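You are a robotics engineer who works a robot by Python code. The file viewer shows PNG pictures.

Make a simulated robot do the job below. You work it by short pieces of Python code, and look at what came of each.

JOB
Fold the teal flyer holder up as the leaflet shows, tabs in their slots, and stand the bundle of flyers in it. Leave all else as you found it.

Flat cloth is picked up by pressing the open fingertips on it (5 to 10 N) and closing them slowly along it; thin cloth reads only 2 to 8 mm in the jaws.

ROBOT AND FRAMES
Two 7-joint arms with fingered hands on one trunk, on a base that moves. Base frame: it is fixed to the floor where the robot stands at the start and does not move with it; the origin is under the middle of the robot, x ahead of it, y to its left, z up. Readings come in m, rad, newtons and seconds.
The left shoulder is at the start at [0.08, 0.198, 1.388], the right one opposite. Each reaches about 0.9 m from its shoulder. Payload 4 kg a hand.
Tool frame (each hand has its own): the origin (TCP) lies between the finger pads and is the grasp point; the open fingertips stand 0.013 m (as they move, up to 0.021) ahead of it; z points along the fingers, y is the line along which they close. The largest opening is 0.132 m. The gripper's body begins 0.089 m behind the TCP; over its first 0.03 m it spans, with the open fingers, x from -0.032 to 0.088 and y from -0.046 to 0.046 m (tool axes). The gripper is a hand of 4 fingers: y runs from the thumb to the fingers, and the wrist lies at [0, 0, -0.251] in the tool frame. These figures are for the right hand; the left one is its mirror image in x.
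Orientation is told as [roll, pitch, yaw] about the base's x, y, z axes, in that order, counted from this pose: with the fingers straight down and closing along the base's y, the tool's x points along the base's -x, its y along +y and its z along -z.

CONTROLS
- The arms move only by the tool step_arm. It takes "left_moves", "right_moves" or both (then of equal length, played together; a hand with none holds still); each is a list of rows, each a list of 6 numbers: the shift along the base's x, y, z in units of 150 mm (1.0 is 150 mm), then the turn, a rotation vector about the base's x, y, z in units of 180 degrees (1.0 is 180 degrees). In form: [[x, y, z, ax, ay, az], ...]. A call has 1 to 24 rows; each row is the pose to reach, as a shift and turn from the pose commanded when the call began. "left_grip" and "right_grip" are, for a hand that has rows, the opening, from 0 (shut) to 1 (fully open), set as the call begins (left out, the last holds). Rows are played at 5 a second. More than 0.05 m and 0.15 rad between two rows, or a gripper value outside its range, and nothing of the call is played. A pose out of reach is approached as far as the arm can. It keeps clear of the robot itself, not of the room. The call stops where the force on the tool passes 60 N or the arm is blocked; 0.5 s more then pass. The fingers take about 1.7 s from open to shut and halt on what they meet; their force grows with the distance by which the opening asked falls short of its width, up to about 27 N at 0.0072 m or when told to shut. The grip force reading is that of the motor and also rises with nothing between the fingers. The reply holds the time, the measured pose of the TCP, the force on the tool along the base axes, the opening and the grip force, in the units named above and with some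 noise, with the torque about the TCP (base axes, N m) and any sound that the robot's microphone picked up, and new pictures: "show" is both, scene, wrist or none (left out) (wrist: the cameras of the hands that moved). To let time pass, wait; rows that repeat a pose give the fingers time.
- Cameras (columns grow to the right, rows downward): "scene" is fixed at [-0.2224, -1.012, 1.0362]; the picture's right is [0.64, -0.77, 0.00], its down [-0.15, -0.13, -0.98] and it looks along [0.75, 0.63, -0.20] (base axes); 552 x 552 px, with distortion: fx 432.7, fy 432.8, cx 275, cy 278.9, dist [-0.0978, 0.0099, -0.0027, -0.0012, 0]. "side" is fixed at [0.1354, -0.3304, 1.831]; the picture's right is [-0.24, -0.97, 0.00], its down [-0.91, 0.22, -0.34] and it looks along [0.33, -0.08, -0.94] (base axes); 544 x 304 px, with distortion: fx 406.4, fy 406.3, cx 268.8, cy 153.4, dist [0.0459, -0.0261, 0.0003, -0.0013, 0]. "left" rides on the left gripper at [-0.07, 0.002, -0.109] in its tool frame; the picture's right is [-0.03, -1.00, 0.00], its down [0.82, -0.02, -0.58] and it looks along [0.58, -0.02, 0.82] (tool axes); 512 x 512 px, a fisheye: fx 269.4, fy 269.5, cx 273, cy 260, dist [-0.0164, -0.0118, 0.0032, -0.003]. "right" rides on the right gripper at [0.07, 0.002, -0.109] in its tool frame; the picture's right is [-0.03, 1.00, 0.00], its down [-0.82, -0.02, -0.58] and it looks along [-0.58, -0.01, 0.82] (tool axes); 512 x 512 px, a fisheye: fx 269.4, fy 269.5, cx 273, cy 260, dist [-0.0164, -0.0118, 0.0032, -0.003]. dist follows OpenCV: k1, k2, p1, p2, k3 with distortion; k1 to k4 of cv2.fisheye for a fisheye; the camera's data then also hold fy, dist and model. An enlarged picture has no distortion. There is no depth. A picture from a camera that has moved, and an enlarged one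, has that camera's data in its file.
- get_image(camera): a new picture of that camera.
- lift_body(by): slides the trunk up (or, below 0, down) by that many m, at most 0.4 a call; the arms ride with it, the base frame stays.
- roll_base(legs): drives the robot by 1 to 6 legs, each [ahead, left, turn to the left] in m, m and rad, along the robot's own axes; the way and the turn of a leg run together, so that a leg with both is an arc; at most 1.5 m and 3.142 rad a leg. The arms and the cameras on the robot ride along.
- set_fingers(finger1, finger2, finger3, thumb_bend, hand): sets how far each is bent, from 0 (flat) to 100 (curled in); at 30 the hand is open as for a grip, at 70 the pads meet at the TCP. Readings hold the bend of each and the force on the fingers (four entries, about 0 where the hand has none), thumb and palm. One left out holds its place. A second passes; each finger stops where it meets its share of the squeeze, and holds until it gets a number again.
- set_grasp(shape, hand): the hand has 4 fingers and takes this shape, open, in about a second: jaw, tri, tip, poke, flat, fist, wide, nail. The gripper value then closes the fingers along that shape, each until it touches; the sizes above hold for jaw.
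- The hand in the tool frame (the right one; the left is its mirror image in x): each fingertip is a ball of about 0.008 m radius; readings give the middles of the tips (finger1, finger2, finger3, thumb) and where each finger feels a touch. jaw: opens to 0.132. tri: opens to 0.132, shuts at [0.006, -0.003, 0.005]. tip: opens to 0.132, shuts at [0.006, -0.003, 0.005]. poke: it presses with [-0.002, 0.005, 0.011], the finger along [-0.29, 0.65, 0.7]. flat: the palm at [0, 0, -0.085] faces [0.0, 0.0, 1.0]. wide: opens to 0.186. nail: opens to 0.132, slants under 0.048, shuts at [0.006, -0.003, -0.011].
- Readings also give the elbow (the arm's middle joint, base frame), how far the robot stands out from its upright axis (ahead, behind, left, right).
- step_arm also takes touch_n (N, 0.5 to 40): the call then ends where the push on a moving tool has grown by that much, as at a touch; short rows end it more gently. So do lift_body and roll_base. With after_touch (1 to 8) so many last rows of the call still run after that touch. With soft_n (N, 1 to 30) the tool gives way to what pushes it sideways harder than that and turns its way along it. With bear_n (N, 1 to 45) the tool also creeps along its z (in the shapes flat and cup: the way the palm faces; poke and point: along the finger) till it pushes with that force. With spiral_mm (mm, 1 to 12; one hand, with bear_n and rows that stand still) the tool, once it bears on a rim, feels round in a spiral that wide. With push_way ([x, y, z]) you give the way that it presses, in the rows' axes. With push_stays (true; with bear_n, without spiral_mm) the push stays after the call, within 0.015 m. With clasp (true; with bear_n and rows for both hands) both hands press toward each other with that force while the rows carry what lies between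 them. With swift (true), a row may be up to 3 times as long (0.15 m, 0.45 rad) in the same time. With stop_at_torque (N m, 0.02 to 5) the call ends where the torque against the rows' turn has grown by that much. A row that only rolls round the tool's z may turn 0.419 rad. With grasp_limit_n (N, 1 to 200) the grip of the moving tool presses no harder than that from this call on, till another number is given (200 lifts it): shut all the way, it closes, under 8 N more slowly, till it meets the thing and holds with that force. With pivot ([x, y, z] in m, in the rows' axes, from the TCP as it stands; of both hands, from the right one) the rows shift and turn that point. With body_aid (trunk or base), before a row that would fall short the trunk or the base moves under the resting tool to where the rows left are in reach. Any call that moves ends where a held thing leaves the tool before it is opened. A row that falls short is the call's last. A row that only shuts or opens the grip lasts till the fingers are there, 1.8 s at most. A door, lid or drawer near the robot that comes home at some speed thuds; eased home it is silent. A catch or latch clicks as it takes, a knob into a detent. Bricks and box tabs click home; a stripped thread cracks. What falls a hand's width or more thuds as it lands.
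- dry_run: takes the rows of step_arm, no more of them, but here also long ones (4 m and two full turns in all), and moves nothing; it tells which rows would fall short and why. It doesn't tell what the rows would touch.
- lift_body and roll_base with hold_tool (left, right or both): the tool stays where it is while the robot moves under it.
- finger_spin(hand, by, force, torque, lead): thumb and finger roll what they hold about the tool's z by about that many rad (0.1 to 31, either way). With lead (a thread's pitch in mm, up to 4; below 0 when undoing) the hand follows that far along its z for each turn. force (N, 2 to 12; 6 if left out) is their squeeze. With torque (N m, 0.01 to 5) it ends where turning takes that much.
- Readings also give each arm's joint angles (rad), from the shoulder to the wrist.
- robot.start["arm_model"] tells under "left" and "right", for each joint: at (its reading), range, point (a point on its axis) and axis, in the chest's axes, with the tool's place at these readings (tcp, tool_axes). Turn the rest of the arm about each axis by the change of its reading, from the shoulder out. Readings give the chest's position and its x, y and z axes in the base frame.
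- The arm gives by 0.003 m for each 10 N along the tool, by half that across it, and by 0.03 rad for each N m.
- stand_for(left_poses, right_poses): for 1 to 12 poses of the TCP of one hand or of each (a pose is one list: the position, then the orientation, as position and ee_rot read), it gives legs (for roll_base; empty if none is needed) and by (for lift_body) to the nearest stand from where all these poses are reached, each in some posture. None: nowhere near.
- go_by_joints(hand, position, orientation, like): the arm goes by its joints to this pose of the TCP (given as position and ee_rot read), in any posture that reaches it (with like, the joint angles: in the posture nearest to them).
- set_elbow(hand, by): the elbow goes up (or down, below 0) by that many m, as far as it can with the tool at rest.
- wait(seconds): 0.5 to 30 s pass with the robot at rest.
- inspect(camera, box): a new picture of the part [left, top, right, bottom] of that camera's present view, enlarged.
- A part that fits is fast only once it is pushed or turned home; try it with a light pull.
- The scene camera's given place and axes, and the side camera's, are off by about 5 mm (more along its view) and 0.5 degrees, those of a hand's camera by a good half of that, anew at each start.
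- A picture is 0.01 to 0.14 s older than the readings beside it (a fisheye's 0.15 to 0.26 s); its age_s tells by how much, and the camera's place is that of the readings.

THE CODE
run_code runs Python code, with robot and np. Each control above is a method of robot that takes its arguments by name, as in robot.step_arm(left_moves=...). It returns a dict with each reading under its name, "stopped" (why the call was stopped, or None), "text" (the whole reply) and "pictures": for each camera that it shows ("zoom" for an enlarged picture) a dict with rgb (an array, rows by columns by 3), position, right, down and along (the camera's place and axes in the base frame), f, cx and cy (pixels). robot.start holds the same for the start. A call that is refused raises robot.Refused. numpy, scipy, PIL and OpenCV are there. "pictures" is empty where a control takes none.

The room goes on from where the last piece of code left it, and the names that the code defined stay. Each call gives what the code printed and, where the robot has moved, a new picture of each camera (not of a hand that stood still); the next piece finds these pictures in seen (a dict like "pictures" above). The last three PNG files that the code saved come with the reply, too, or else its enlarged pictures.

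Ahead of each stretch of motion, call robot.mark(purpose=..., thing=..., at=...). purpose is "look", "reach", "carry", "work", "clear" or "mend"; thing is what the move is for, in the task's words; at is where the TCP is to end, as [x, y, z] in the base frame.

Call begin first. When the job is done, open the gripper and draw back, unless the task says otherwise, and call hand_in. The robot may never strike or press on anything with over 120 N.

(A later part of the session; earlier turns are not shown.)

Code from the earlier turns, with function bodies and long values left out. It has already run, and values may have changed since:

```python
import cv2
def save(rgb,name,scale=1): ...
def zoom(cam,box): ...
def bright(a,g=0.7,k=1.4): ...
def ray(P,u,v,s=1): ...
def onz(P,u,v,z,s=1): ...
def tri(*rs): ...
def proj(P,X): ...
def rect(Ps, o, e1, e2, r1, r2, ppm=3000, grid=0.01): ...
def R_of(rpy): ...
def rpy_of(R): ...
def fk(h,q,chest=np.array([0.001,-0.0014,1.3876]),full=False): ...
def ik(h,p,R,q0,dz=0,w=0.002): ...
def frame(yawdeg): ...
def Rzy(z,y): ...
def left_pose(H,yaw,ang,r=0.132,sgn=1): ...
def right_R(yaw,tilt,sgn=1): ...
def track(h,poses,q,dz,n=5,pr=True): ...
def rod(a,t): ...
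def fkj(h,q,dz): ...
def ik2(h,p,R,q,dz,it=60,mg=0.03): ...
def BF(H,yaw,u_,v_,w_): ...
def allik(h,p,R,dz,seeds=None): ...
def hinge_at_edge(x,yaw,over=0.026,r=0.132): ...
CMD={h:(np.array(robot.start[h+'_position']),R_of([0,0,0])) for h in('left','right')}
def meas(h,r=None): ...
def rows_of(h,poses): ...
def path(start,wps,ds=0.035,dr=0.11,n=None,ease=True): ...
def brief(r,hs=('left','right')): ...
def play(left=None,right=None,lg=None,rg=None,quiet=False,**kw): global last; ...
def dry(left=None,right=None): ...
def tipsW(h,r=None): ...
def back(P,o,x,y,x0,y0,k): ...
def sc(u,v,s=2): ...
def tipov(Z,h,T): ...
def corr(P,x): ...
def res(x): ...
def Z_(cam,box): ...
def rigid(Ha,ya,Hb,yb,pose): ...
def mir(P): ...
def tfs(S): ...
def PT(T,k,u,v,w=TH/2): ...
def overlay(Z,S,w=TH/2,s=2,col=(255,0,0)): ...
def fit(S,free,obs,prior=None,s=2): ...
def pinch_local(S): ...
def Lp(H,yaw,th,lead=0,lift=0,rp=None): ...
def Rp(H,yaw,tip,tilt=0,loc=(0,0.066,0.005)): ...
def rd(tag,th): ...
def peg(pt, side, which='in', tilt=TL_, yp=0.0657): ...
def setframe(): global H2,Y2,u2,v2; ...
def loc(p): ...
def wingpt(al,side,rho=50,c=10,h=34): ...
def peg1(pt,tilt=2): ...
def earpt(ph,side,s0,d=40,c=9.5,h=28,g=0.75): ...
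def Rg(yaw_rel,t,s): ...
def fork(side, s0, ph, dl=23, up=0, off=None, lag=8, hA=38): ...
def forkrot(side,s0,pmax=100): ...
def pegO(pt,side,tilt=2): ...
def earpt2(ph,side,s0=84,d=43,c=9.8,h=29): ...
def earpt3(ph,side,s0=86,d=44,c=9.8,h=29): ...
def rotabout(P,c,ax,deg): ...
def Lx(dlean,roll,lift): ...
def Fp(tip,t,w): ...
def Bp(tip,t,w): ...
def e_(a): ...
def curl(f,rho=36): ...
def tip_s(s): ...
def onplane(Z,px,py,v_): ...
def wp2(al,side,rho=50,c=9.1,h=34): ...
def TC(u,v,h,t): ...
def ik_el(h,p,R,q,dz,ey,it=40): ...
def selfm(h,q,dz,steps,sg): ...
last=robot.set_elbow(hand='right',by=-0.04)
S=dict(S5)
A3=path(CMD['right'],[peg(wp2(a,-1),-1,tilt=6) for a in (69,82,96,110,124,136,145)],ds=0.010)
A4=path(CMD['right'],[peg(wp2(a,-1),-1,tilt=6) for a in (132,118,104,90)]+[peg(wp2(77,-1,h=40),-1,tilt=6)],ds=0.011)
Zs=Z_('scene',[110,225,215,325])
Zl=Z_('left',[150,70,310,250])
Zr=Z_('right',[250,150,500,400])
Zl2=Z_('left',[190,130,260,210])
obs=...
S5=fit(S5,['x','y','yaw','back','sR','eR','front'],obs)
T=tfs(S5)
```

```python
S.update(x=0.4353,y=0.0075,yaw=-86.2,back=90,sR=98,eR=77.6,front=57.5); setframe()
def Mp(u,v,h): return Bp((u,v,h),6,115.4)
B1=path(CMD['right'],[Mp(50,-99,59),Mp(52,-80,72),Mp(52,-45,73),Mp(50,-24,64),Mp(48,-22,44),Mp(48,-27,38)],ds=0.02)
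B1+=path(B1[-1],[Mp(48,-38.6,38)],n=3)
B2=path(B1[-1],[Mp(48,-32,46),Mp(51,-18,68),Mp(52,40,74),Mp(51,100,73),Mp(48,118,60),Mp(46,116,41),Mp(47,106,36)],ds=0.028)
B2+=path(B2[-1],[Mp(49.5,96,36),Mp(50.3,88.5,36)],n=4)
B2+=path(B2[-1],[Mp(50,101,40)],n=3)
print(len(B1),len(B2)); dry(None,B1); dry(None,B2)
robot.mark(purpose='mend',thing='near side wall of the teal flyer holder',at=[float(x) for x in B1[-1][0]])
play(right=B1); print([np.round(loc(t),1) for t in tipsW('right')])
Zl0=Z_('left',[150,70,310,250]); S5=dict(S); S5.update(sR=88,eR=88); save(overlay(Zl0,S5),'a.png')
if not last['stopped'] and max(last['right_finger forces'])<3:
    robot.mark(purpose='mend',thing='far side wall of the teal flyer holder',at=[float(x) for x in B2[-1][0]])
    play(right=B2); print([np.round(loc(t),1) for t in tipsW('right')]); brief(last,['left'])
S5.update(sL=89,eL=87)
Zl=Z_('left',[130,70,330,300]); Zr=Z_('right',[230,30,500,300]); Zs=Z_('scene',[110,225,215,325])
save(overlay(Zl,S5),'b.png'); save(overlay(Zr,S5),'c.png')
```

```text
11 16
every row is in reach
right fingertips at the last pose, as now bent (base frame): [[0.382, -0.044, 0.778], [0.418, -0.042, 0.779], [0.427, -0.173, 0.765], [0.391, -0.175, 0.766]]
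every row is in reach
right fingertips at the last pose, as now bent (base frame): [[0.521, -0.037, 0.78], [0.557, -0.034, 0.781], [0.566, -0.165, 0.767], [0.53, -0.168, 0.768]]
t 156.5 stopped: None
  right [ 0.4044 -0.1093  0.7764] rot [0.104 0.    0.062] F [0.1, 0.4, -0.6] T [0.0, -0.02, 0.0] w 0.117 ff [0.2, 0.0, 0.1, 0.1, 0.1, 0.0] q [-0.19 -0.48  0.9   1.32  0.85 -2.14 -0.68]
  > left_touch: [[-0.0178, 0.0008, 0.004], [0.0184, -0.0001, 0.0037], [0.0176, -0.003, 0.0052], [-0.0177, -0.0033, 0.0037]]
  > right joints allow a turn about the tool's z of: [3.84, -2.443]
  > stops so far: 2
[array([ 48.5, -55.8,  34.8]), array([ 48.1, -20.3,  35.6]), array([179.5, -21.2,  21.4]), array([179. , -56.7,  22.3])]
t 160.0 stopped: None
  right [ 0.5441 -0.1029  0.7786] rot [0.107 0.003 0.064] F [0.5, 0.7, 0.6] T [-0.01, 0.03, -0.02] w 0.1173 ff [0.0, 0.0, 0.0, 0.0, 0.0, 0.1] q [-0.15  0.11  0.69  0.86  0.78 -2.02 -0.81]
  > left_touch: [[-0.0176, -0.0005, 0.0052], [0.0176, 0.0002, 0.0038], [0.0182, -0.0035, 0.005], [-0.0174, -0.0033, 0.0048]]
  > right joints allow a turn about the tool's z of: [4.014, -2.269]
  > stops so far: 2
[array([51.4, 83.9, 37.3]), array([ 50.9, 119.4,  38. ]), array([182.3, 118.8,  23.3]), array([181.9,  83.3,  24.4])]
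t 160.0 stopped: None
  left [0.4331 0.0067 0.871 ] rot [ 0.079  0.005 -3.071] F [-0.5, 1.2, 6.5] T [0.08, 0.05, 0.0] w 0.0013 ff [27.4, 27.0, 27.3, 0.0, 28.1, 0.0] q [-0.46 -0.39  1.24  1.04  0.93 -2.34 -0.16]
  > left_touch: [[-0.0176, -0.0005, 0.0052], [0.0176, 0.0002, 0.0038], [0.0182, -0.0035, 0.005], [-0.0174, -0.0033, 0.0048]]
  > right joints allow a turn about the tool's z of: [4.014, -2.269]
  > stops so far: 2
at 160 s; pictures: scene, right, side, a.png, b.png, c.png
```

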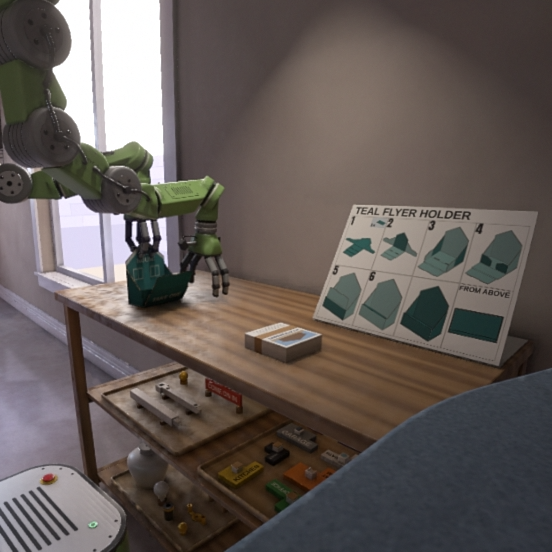

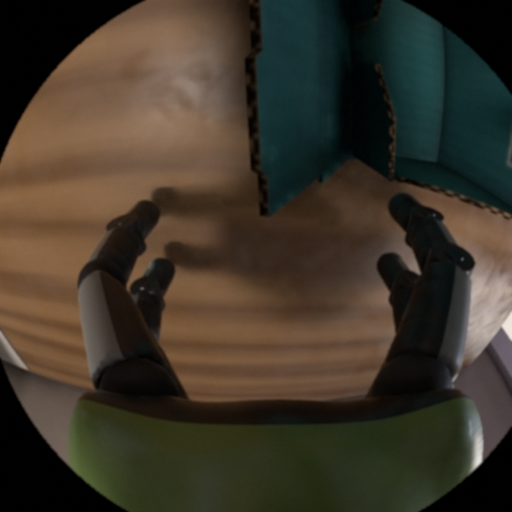

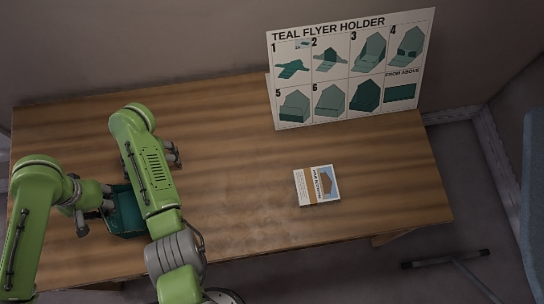

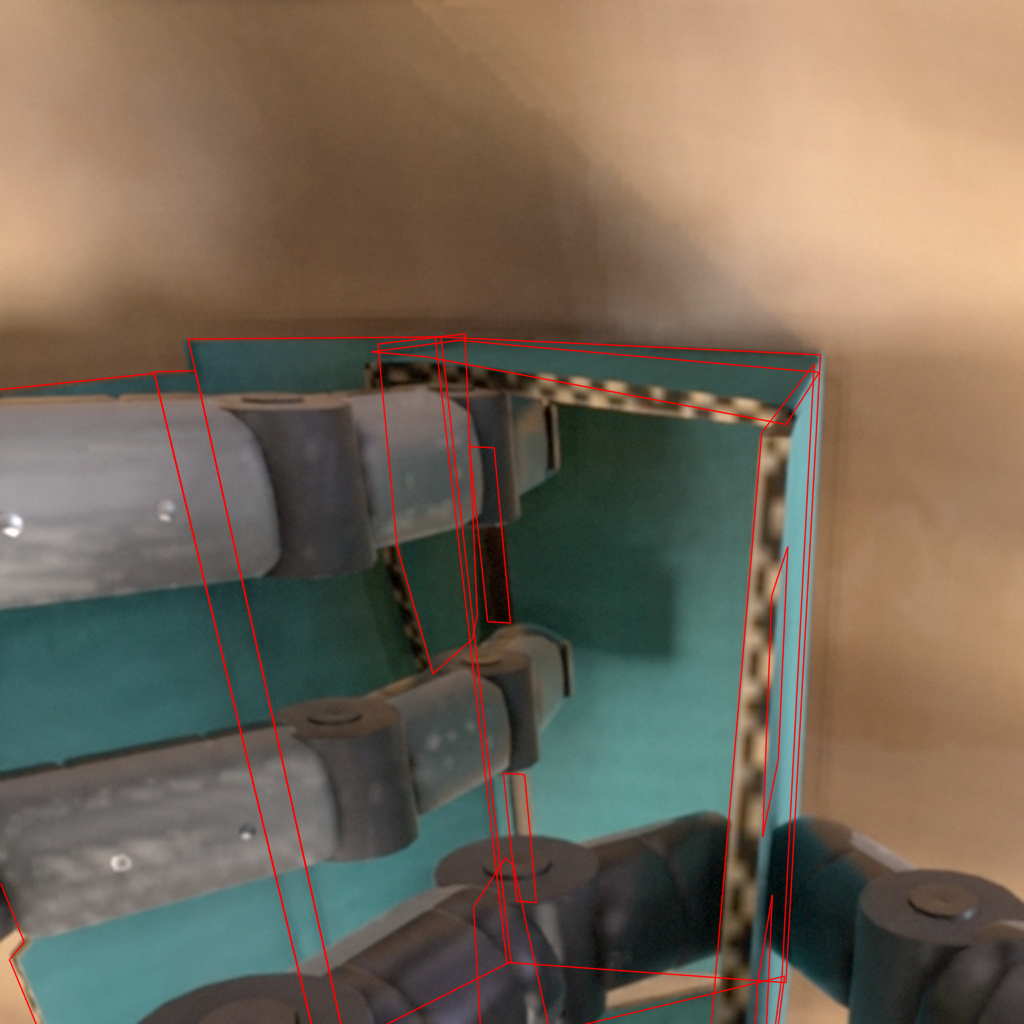

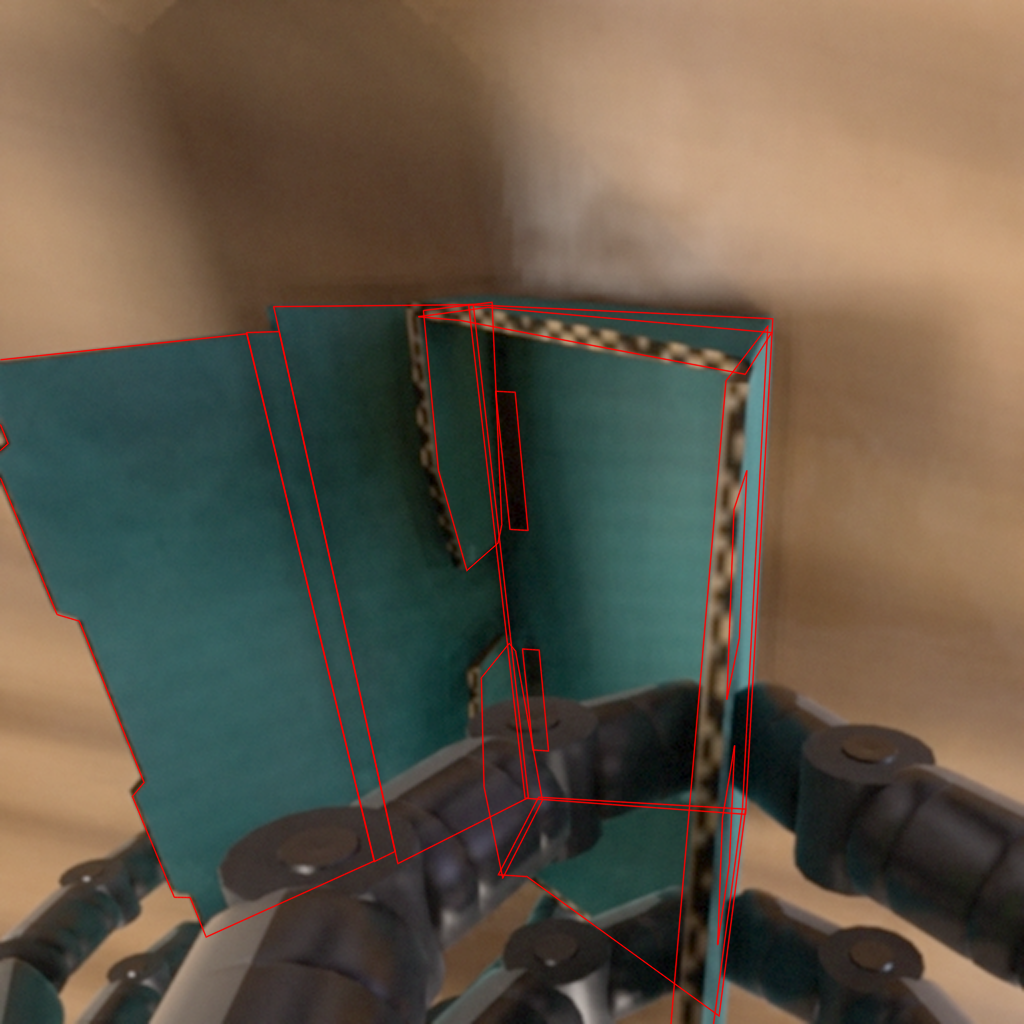

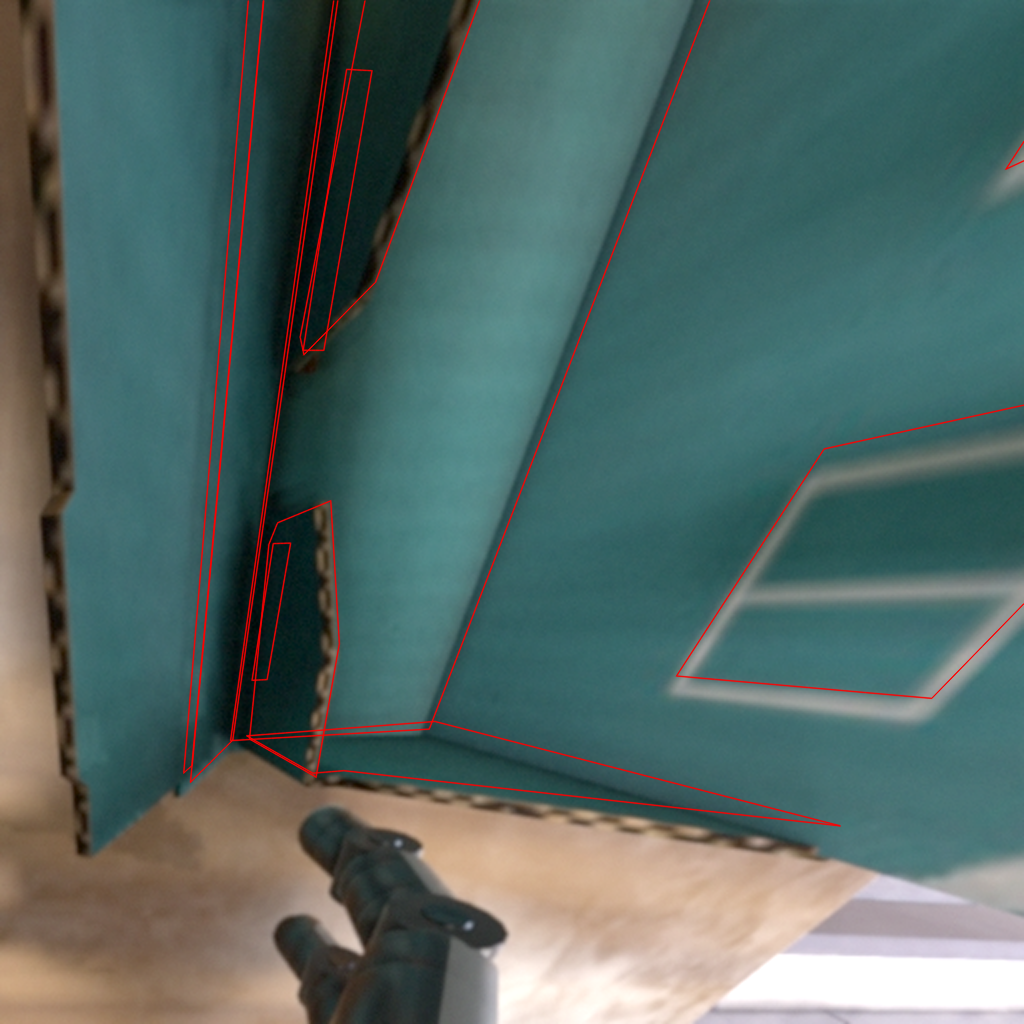

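```python
obs=[(Zl,'sR',(-45,-129,-1.1),(408,305)),(Zl,'eR',(-31,-181.2,0),(460,568)),(Zl,'eL',(-31,181.2,0),(474,671)),(Zl,'sL',(-45,121,0),(531,879))]
S5=fit(S5,['sR','eR','sL','eL'],obs); S=dict(S5)
WR=31
pre=[Bp((133,99,56),26,WR),Bp((147,62,71),40,WR),Bp((141,18,79),46,WR),Bp((127,1,85),48,WR)]
ro=[((108,94.5),48),((90,100),48),((73.4,101.2),48),((58,94.5),47.5)]
C1=path(CMD['right'],pre,ds=0.024,dr=0.09,ease=False)
C1+=path(C1[-1],[Bp((u,0,h),t,WR) for (u,h),t in ro],ds=0.010,dr=0.05,ease=False); print(len(C1)); dry(None,C1)
robot.mark(purpose='work',thing='inner wall of the teal flyer holder',at=[float(x) for x in C1[-1][0]])
last=robot.set_fingers(finger1=60.6,finger2=60.6,finger3=60.6,thumb_bend=60.6,hand='right'); print(last['time'],last['right_bend'],last['right_fingertips'],last['right_finger forces'])
play(right=C1); brief(last,['left']); print(last['right_bend'],last['right_fingertips'])
print([np.round(loc(t),1) for t in tipsW('right')])
S5.update(front=92,strip=18,inner=10,eR=180-S['sR'],eL=180-S['sL'])
Zs=Z_('scene',[110,225,215,325]); Zl=Z_('left',[150,70,310,250]); Zr=Z_('right',[140,80,440,380])
save(overlay(Zs,S5),'a.png'); save(overlay(Zl,S5),'b.png'); save(overlay(Zr,S5),'c.png')
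```

```text
{'sR': 88.0, 'eR': 87.4, 'sL': 90.0, 'eL': 85.5} res mm [ 1.6 -0.4 -0.   0.3  0.   0.6 -1.2 -0.7]
18
every row is in reach
right fingertips at the last pose, as now bent (base frame): [[0.419, -0.022, 0.866], [0.455, -0.021, 0.867], [0.461, -0.109, 0.769], [0.425, -0.112, 0.77]]
161.3 [52.0, 52.0, 52.0, 60.0] [[0.0175, 0.0367, 0.0081], [-0.0187, 0.036, 0.0088], [-0.0185, -0.0365, 0.0079], [0.0183, -0.0299, 0.0074]] [0.0, 0.0, 0.1, 0.0, 0.0, 0.0]
t 165.4 stopped: None
  right [ 0.4412 -0.0707  0.8235] rot [ 0.83  -0.001  0.067] F [0.0, -3.2, 3.0] T [0.11, 0.05, 0.05] w 0.0342 ff [2.6, 0.9, 0.0, 0.1, 0.0, 0.0] q [ 0.15 -0.33  0.92  1.01  1.59 -2.18 -0.93]
  > left_touch: [[-0.0187, -0.0005, 0.0041], [0.0182, -0.0003, 0.0044], [0.0177, -0.0035, 0.0055], [-0.0178, -0.0031, 0.0036]]
  > right_touch: [[0.0172, 0.024, 0.0134], [-0.0193, 0.0232, 0.0144], -, -]
  > right joints allow a turn about the tool's z of: [4.363, -2.269]
  > stops so far: 2
t 165.4 stopped: None
  left [0.4332 0.0061 0.8703] rot [ 0.078  0.006 -3.071] F [1.7, 0.4, 6.7] T [0.09, 0.05, 0.0] w 0.0013 ff [27.5, 26.7, 27.4, 0.1, 28.1, 0.1] q [-0.45 -0.39  1.26  1.02  0.93 -2.33 -0.17]
  > left_touch: [[-0.0187, -0.0005, 0.0041], [0.0182, -0.0003, 0.0044], [0.0177, -0.0035, 0.0055], [-0.0178, -0.0031, 0.0036]]
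  > right_touch: [[0.0172, 0.024, 0.0134], [-0.0193, 0.0232, 0.0144], -, -]
  > right joints allow a turn about the tool's z of: [4.363, -2.269]
  > stops so far: 2
[60.0, 60.0, 60.0, 59.0] [[0.0177, 0.0255, 0.0041], [-0.0181, 0.0239, 0.005], [-0.0182, -0.0251, 0.0064], [0.018, -0.0256, 0.0044]]
[array([ 58.2, -17. ,  97.4]), array([58.6, 18.8, 95.7]), array([90.6, 18.9, 58.6]), array([ 92.5, -17.3,  59.5])]
at 165 s; pictures: scene, right, side, a.png, b.png, c.png
```

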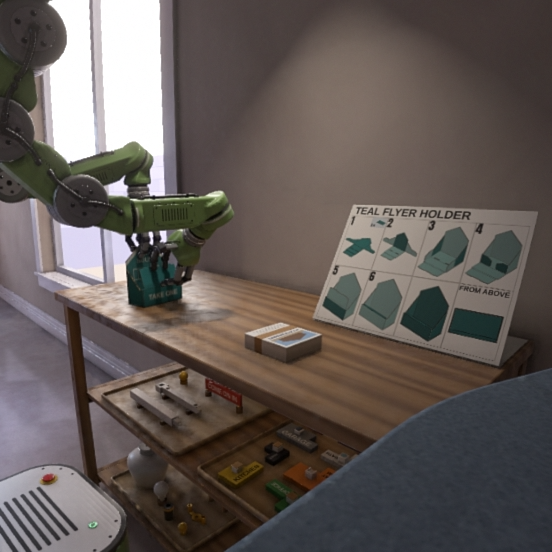

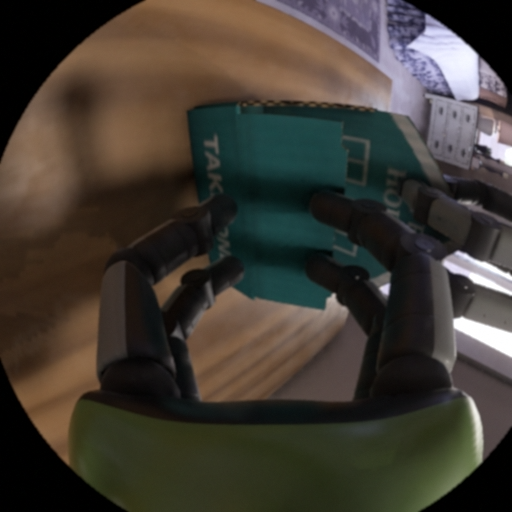

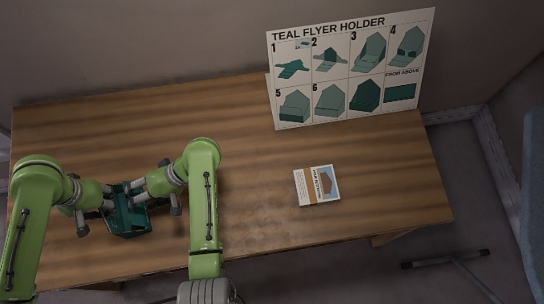

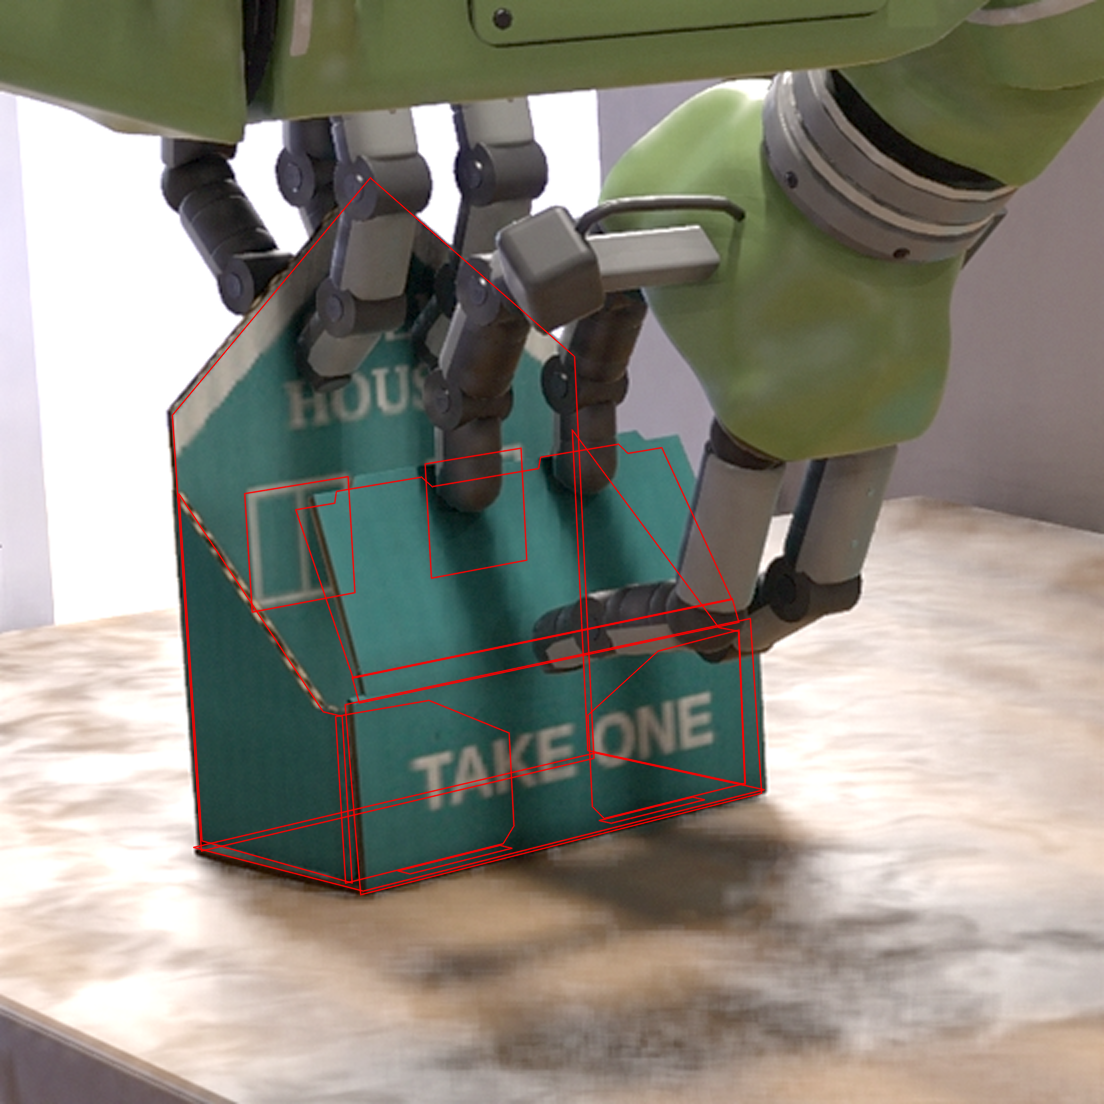

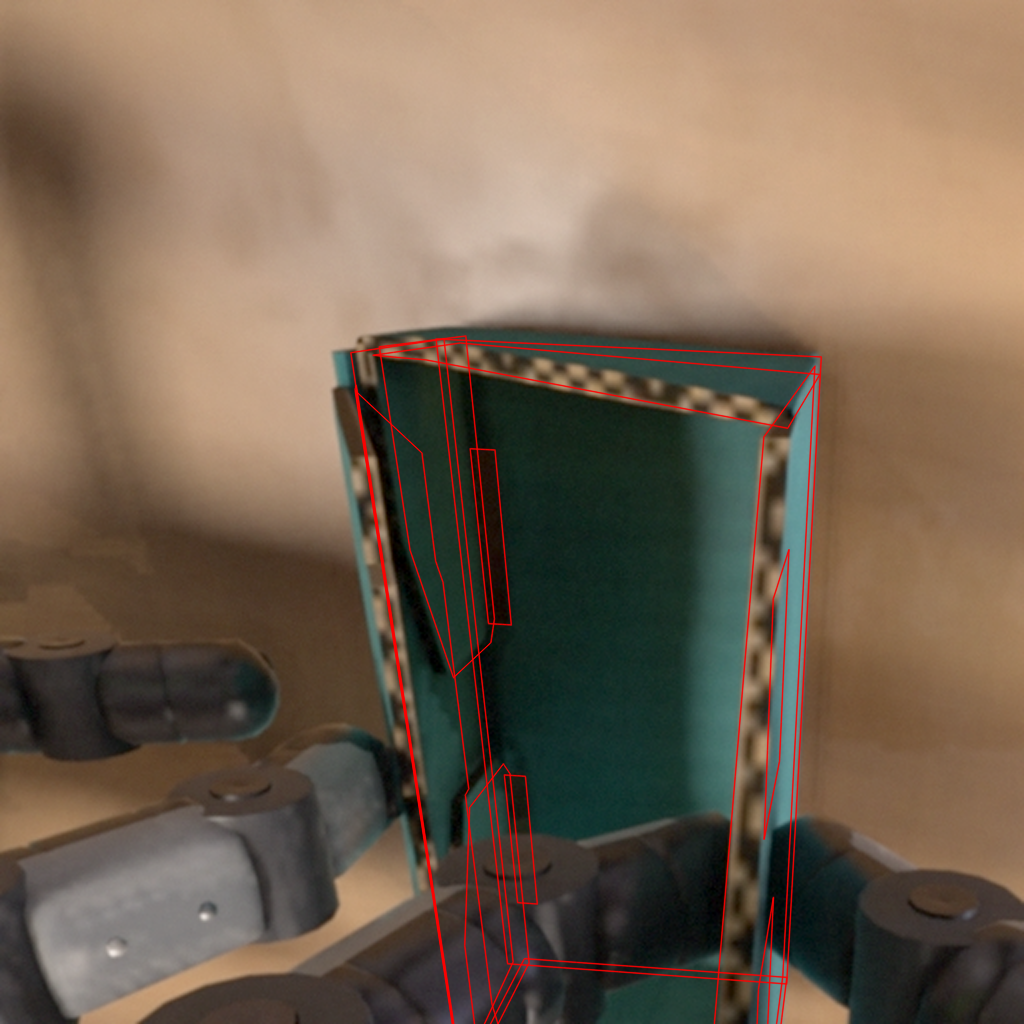

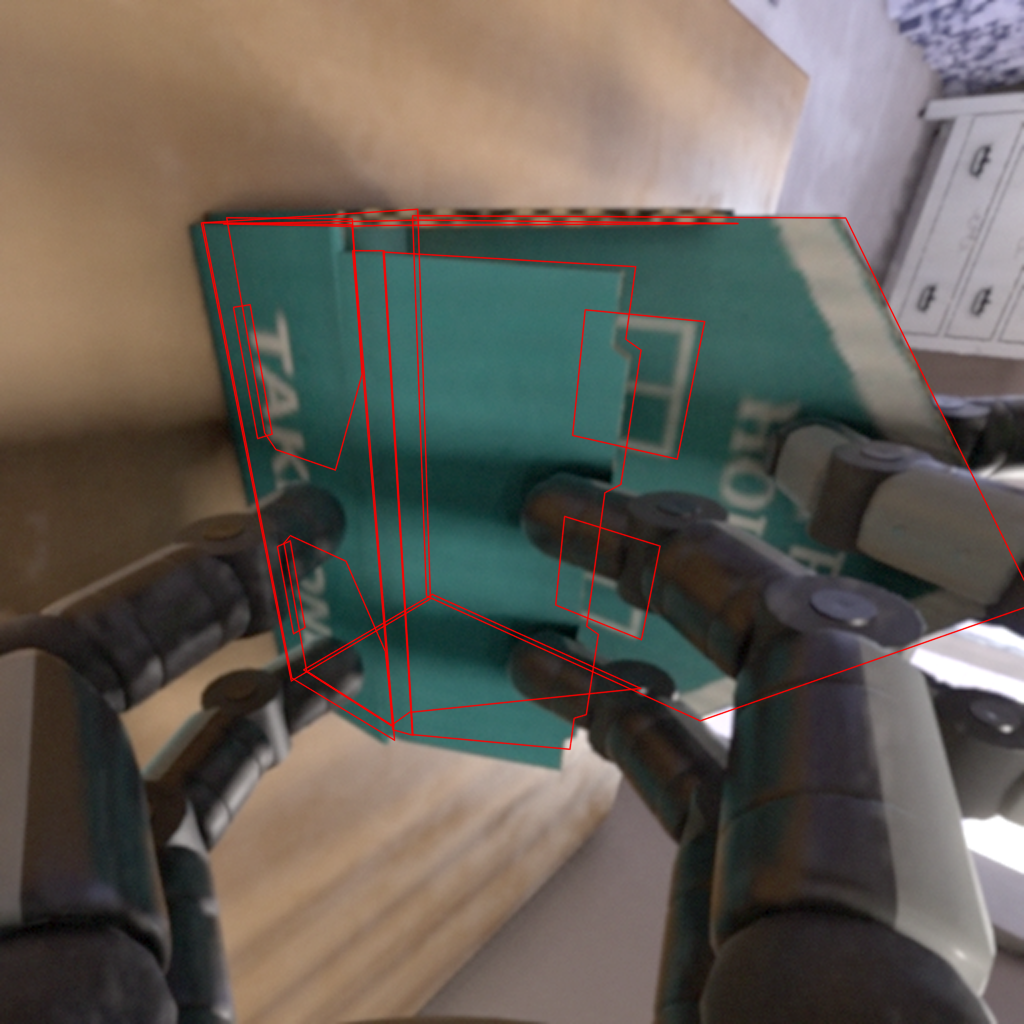

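```python
WR=34
ro=[((47.2,86.3),45),((39,74.3),39),((36.6,61.3),31),((34.8,50),26.2)]
C2=path(CMD['right'],[Bp((u,0,h),t,WR) for (u,h),t in ro],ds=0.008,dr=0.045); print(len(C2)); dry(None,C2)
robot.mark(purpose='work',thing='inner wall of the teal flyer holder',at=[float(x) for x in C2[-1][0]])
play(right=C2); brief(last,['left']); print(last['right_bend'],last['right_fingertips'])
print([np.round(loc(t),1) for t in tipsW('right')])
S5.update(front=90,strip=62,inner=46)
Zs=Z_('scene',[130,250,205,320]); Zl=Z_('left',[150,70,310,250]); Zr=Z_('right',[140,80,440,380])
save(overlay(Zs,S5),'a.png'); save(overlay(Zl,S5),'b.png'); save(overlay(Zr,S5),'c.png')
```

```text
11
every row is in reach
right fingertips at the last pose, as now bent (base frame): [[0.42, -0.029, 0.791], [0.456, -0.027, 0.791], [0.459, -0.07, 0.768], [0.423, -0.073, 0.769]]
t 166.5 stopped: stopped in row 4 (right hand): the held thing left the tool; the commanded pose is now the measured one
  right [ 0.4413 -0.0635  0.817 ] rot [ 0.801 -0.003  0.068] F [0.0, -0.7, 2.5] T [0.1, 0.04, 0.05] w 0.0345 ff [2.7, 0.0, 0.1, 0.0, 0.1, 0.0] q [ 0.12 -0.33  0.91  1.02  1.54 -2.14 -0.94]
  > left_touch: [[-0.0177, 0.0004, 0.0043], [0.0179, 0.0006, 0.0046], [0.0184, -0.004, 0.0051], [-0.0179, -0.0024, 0.0039]]
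  > right_touch: [[0.0192, 0.0246, 0.0144], -, -, -]
  > right joints allow a turn about the tool's z of: [4.363, -2.269]
  > stops so far: 2
  > stopped in row 4 (right hand): the held thing left the tool; the commanded pose is now the measured one
t 166.5 stopped: stopped in row 4 (right hand): the held thing left the tool; the commanded pose is now the measured one
  left [0.4333 0.0063 0.8703] rot [ 0.077  0.004 -3.071] F [-0.7, 1.7, 6.9] T [0.02, 0.04, -0.01] w 0.0013 ff [27.5, 26.7, 27.8, 0.0, 28.2, 0.0] q [-0.45 -0.39  1.26  1.02  0.93 -2.33 -0.17]
  > left_touch: [[-0.0177, 0.0004, 0.0043], [0.0179, 0.0006, 0.0046], [0.0184, -0.004, 0.0051], [-0.0179, -0.0024, 0.0039]]
  > right_touch: [[0.0192, 0.0246, 0.0144], -, -, -]
  > right joints allow a turn about the tool's z of: [4.363, -2.269]
  > stops so far: 2
  > stopped in row 4 (right hand): the held thing left the tool; the commanded pose is now the measured one
[60.0, 62.0, 60.0, 59.0] [[0.0183, 0.0251, 0.0056], [-0.0182, 0.0225, 0.0054], [-0.0182, -0.0251, 0.0064], [0.018, -0.0256, 0.0044]]
[array([ 49.8, -17.1,  89. ]), array([51.7, 19.4, 87.4]), array([84.1, 19.6, 52.5]), array([ 85.9, -16.6,  53.4])]
at 167 s; pictures: scene, right, side, a.png, b.png, c.png
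```

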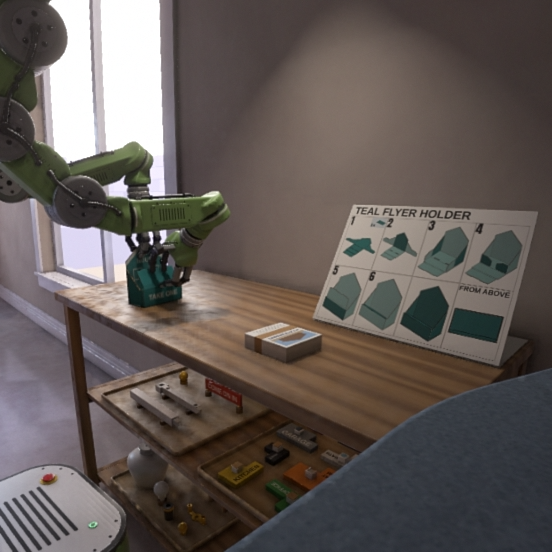

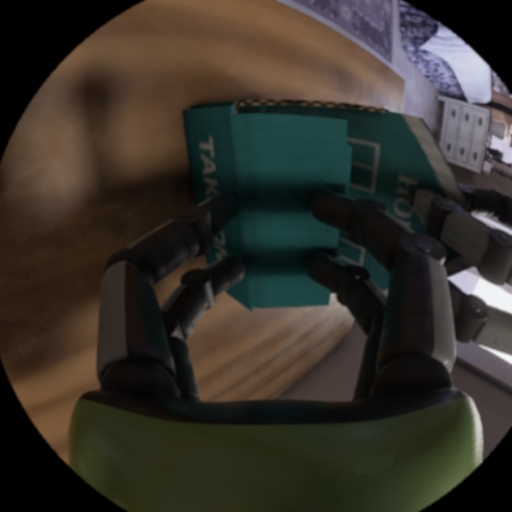

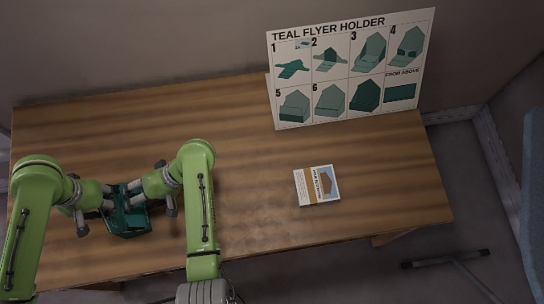

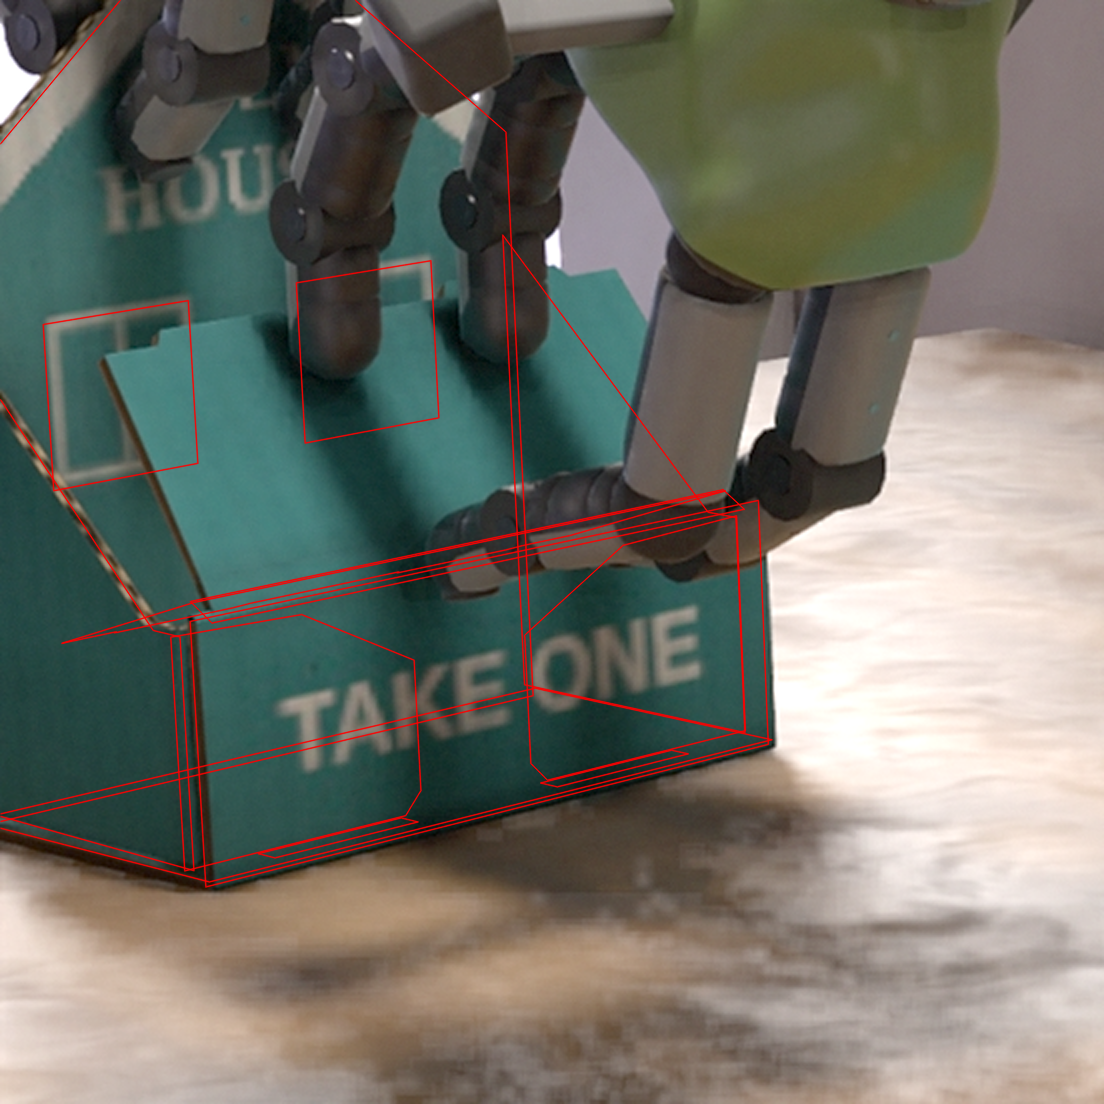

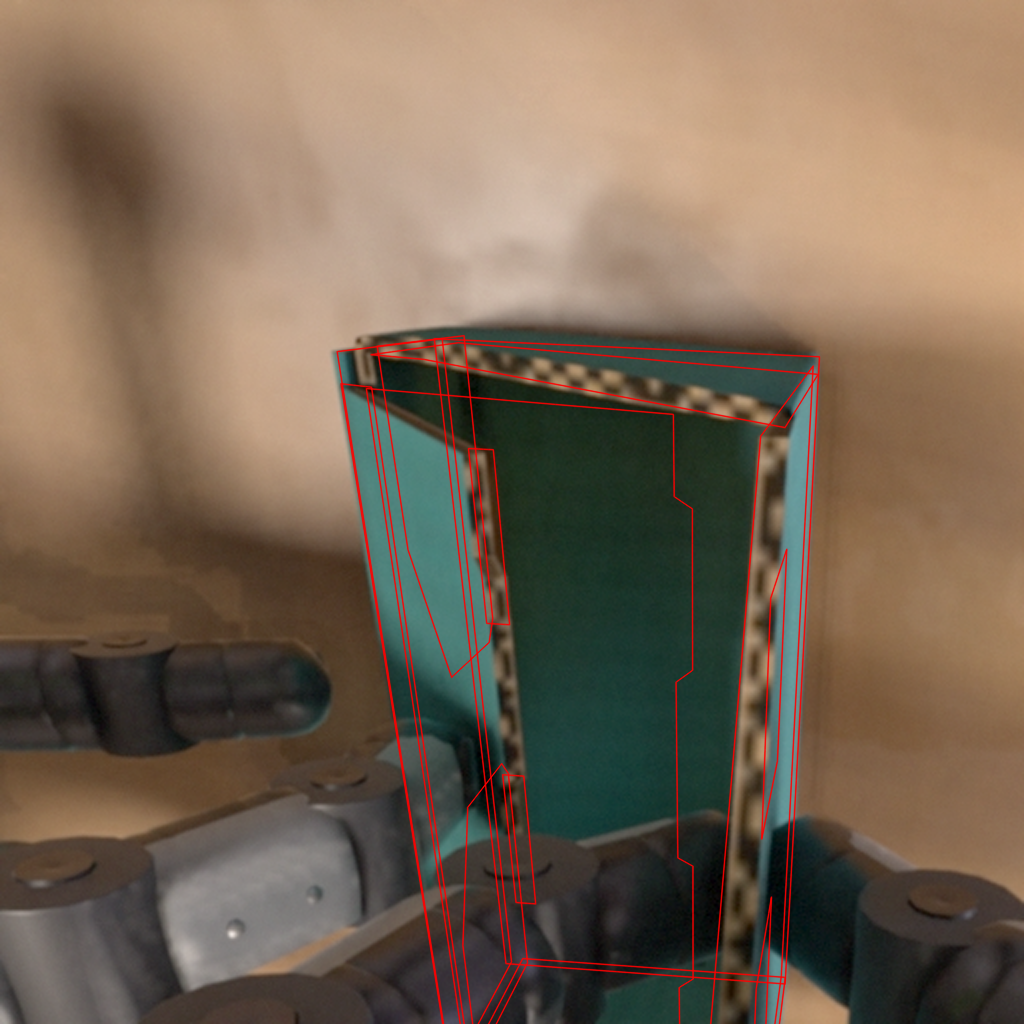

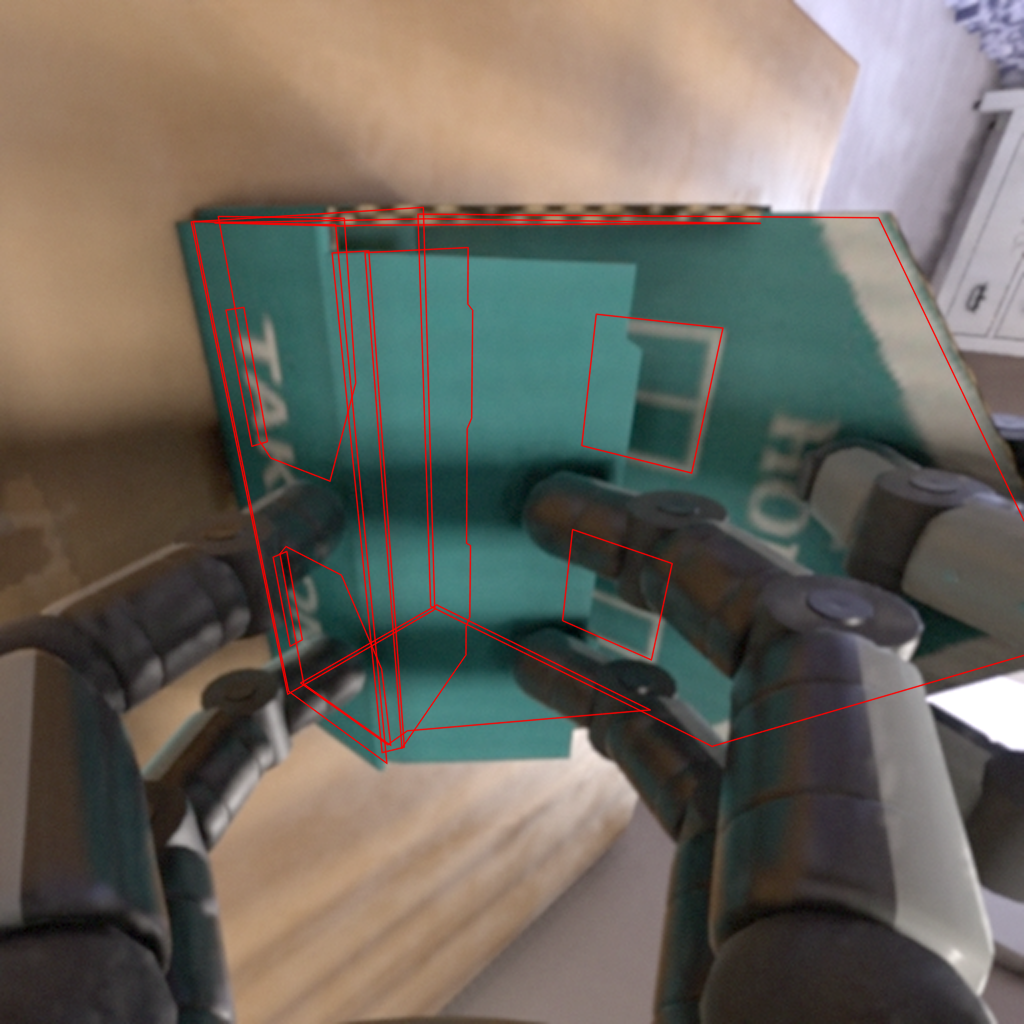

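```python
ro=[((45,84),44),((39,74.3),39),((36.6,61.3),31),((34.8,50),26.2)]
C2=path(CMD['right'],[Bp((u,0,h),t,WR) for (u,h),t in ro],ds=0.008,dr=0.045); print(len(C2))
play(right=C2); brief(last,['left']); print(last['right_bend'],last['right_fingertips'])
print([np.round(loc(t),1) for t in tipsW('right')])
Zs=Z_('scene',[130,250,205,320]); Zl=Z_('left',[150,70,310,250]); Zr=Z_('right',[140,80,440,380])
save(overlay(Zs,S5),'a.png'); save(overlay(Zl,S5),'b.png'); save(overlay(Zr,S5),'c.png')
```

```text
10
t 169.0 stopped: None
  right [ 0.439  -0.0503  0.7851] rot [0.451 0.001 0.063] F [0.0, 1.1, 4.0] T [0.09, 0.0, 0.06] w 0.035 ff [1.2, 2.3, 0.1, 0.1, 0.0, 0.0] q [-0.1  -0.36  0.91  1.13  1.13 -2.02 -0.81]
  > left_touch: [[-0.0176, 0.0013, 0.0041], [0.0179, -0.0003, 0.0042], [0.018, -0.003, 0.0047], [-0.0171, -0.0029, 0.0037]]
  > right_touch: [[0.0181, 0.0244, 0.0138], [-0.0187, 0.0225, 0.0131], -, -]
  > right joints allow a turn about the tool's z of: [4.014, -2.269]
  > stops so far: 2
t 169.0 stopped: None
  left [0.4333 0.0062 0.8703] rot [ 0.078  0.004 -3.071] F [-0.4, 0.5, 6.6] T [0.07, 0.02, 0.03] w 0.0012 ff [28.0, 26.3, 27.1, 0.0, 27.7, 0.1] q [-0.45 -0.39  1.25  1.02  0.93 -2.33 -0.17]
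  > left_touch: [[-0.0176, 0.0013, 0.0041], [0.0179, -0.0003, 0.0042], [0.018, -0.003, 0.0047], [-0.0171, -0.0029, 0.0037]]
  > right_touch: [[0.0181, 0.0244, 0.0138], [-0.0187, 0.0225, 0.0131], -, -]
  > right joints allow a turn about the tool's z of: [4.014, -2.269]
  > stops so far: 2
[60.0, 60.0, 60.0, 59.0] [[0.0183, 0.0251, 0.0056], [-0.0176, 0.0238, 0.0039], [-0.0182, -0.0251, 0.0064], [0.018, -0.0256, 0.0044]]
[array([ 32.8, -18.3,  48.9]), array([34.9, 17.5, 49.8]), array([77.8, 18. , 26.3]), array([ 79. , -18.2,  27.9])]
at 169 s; pictures: scene, right, side, a.png, b.png, c.png
```

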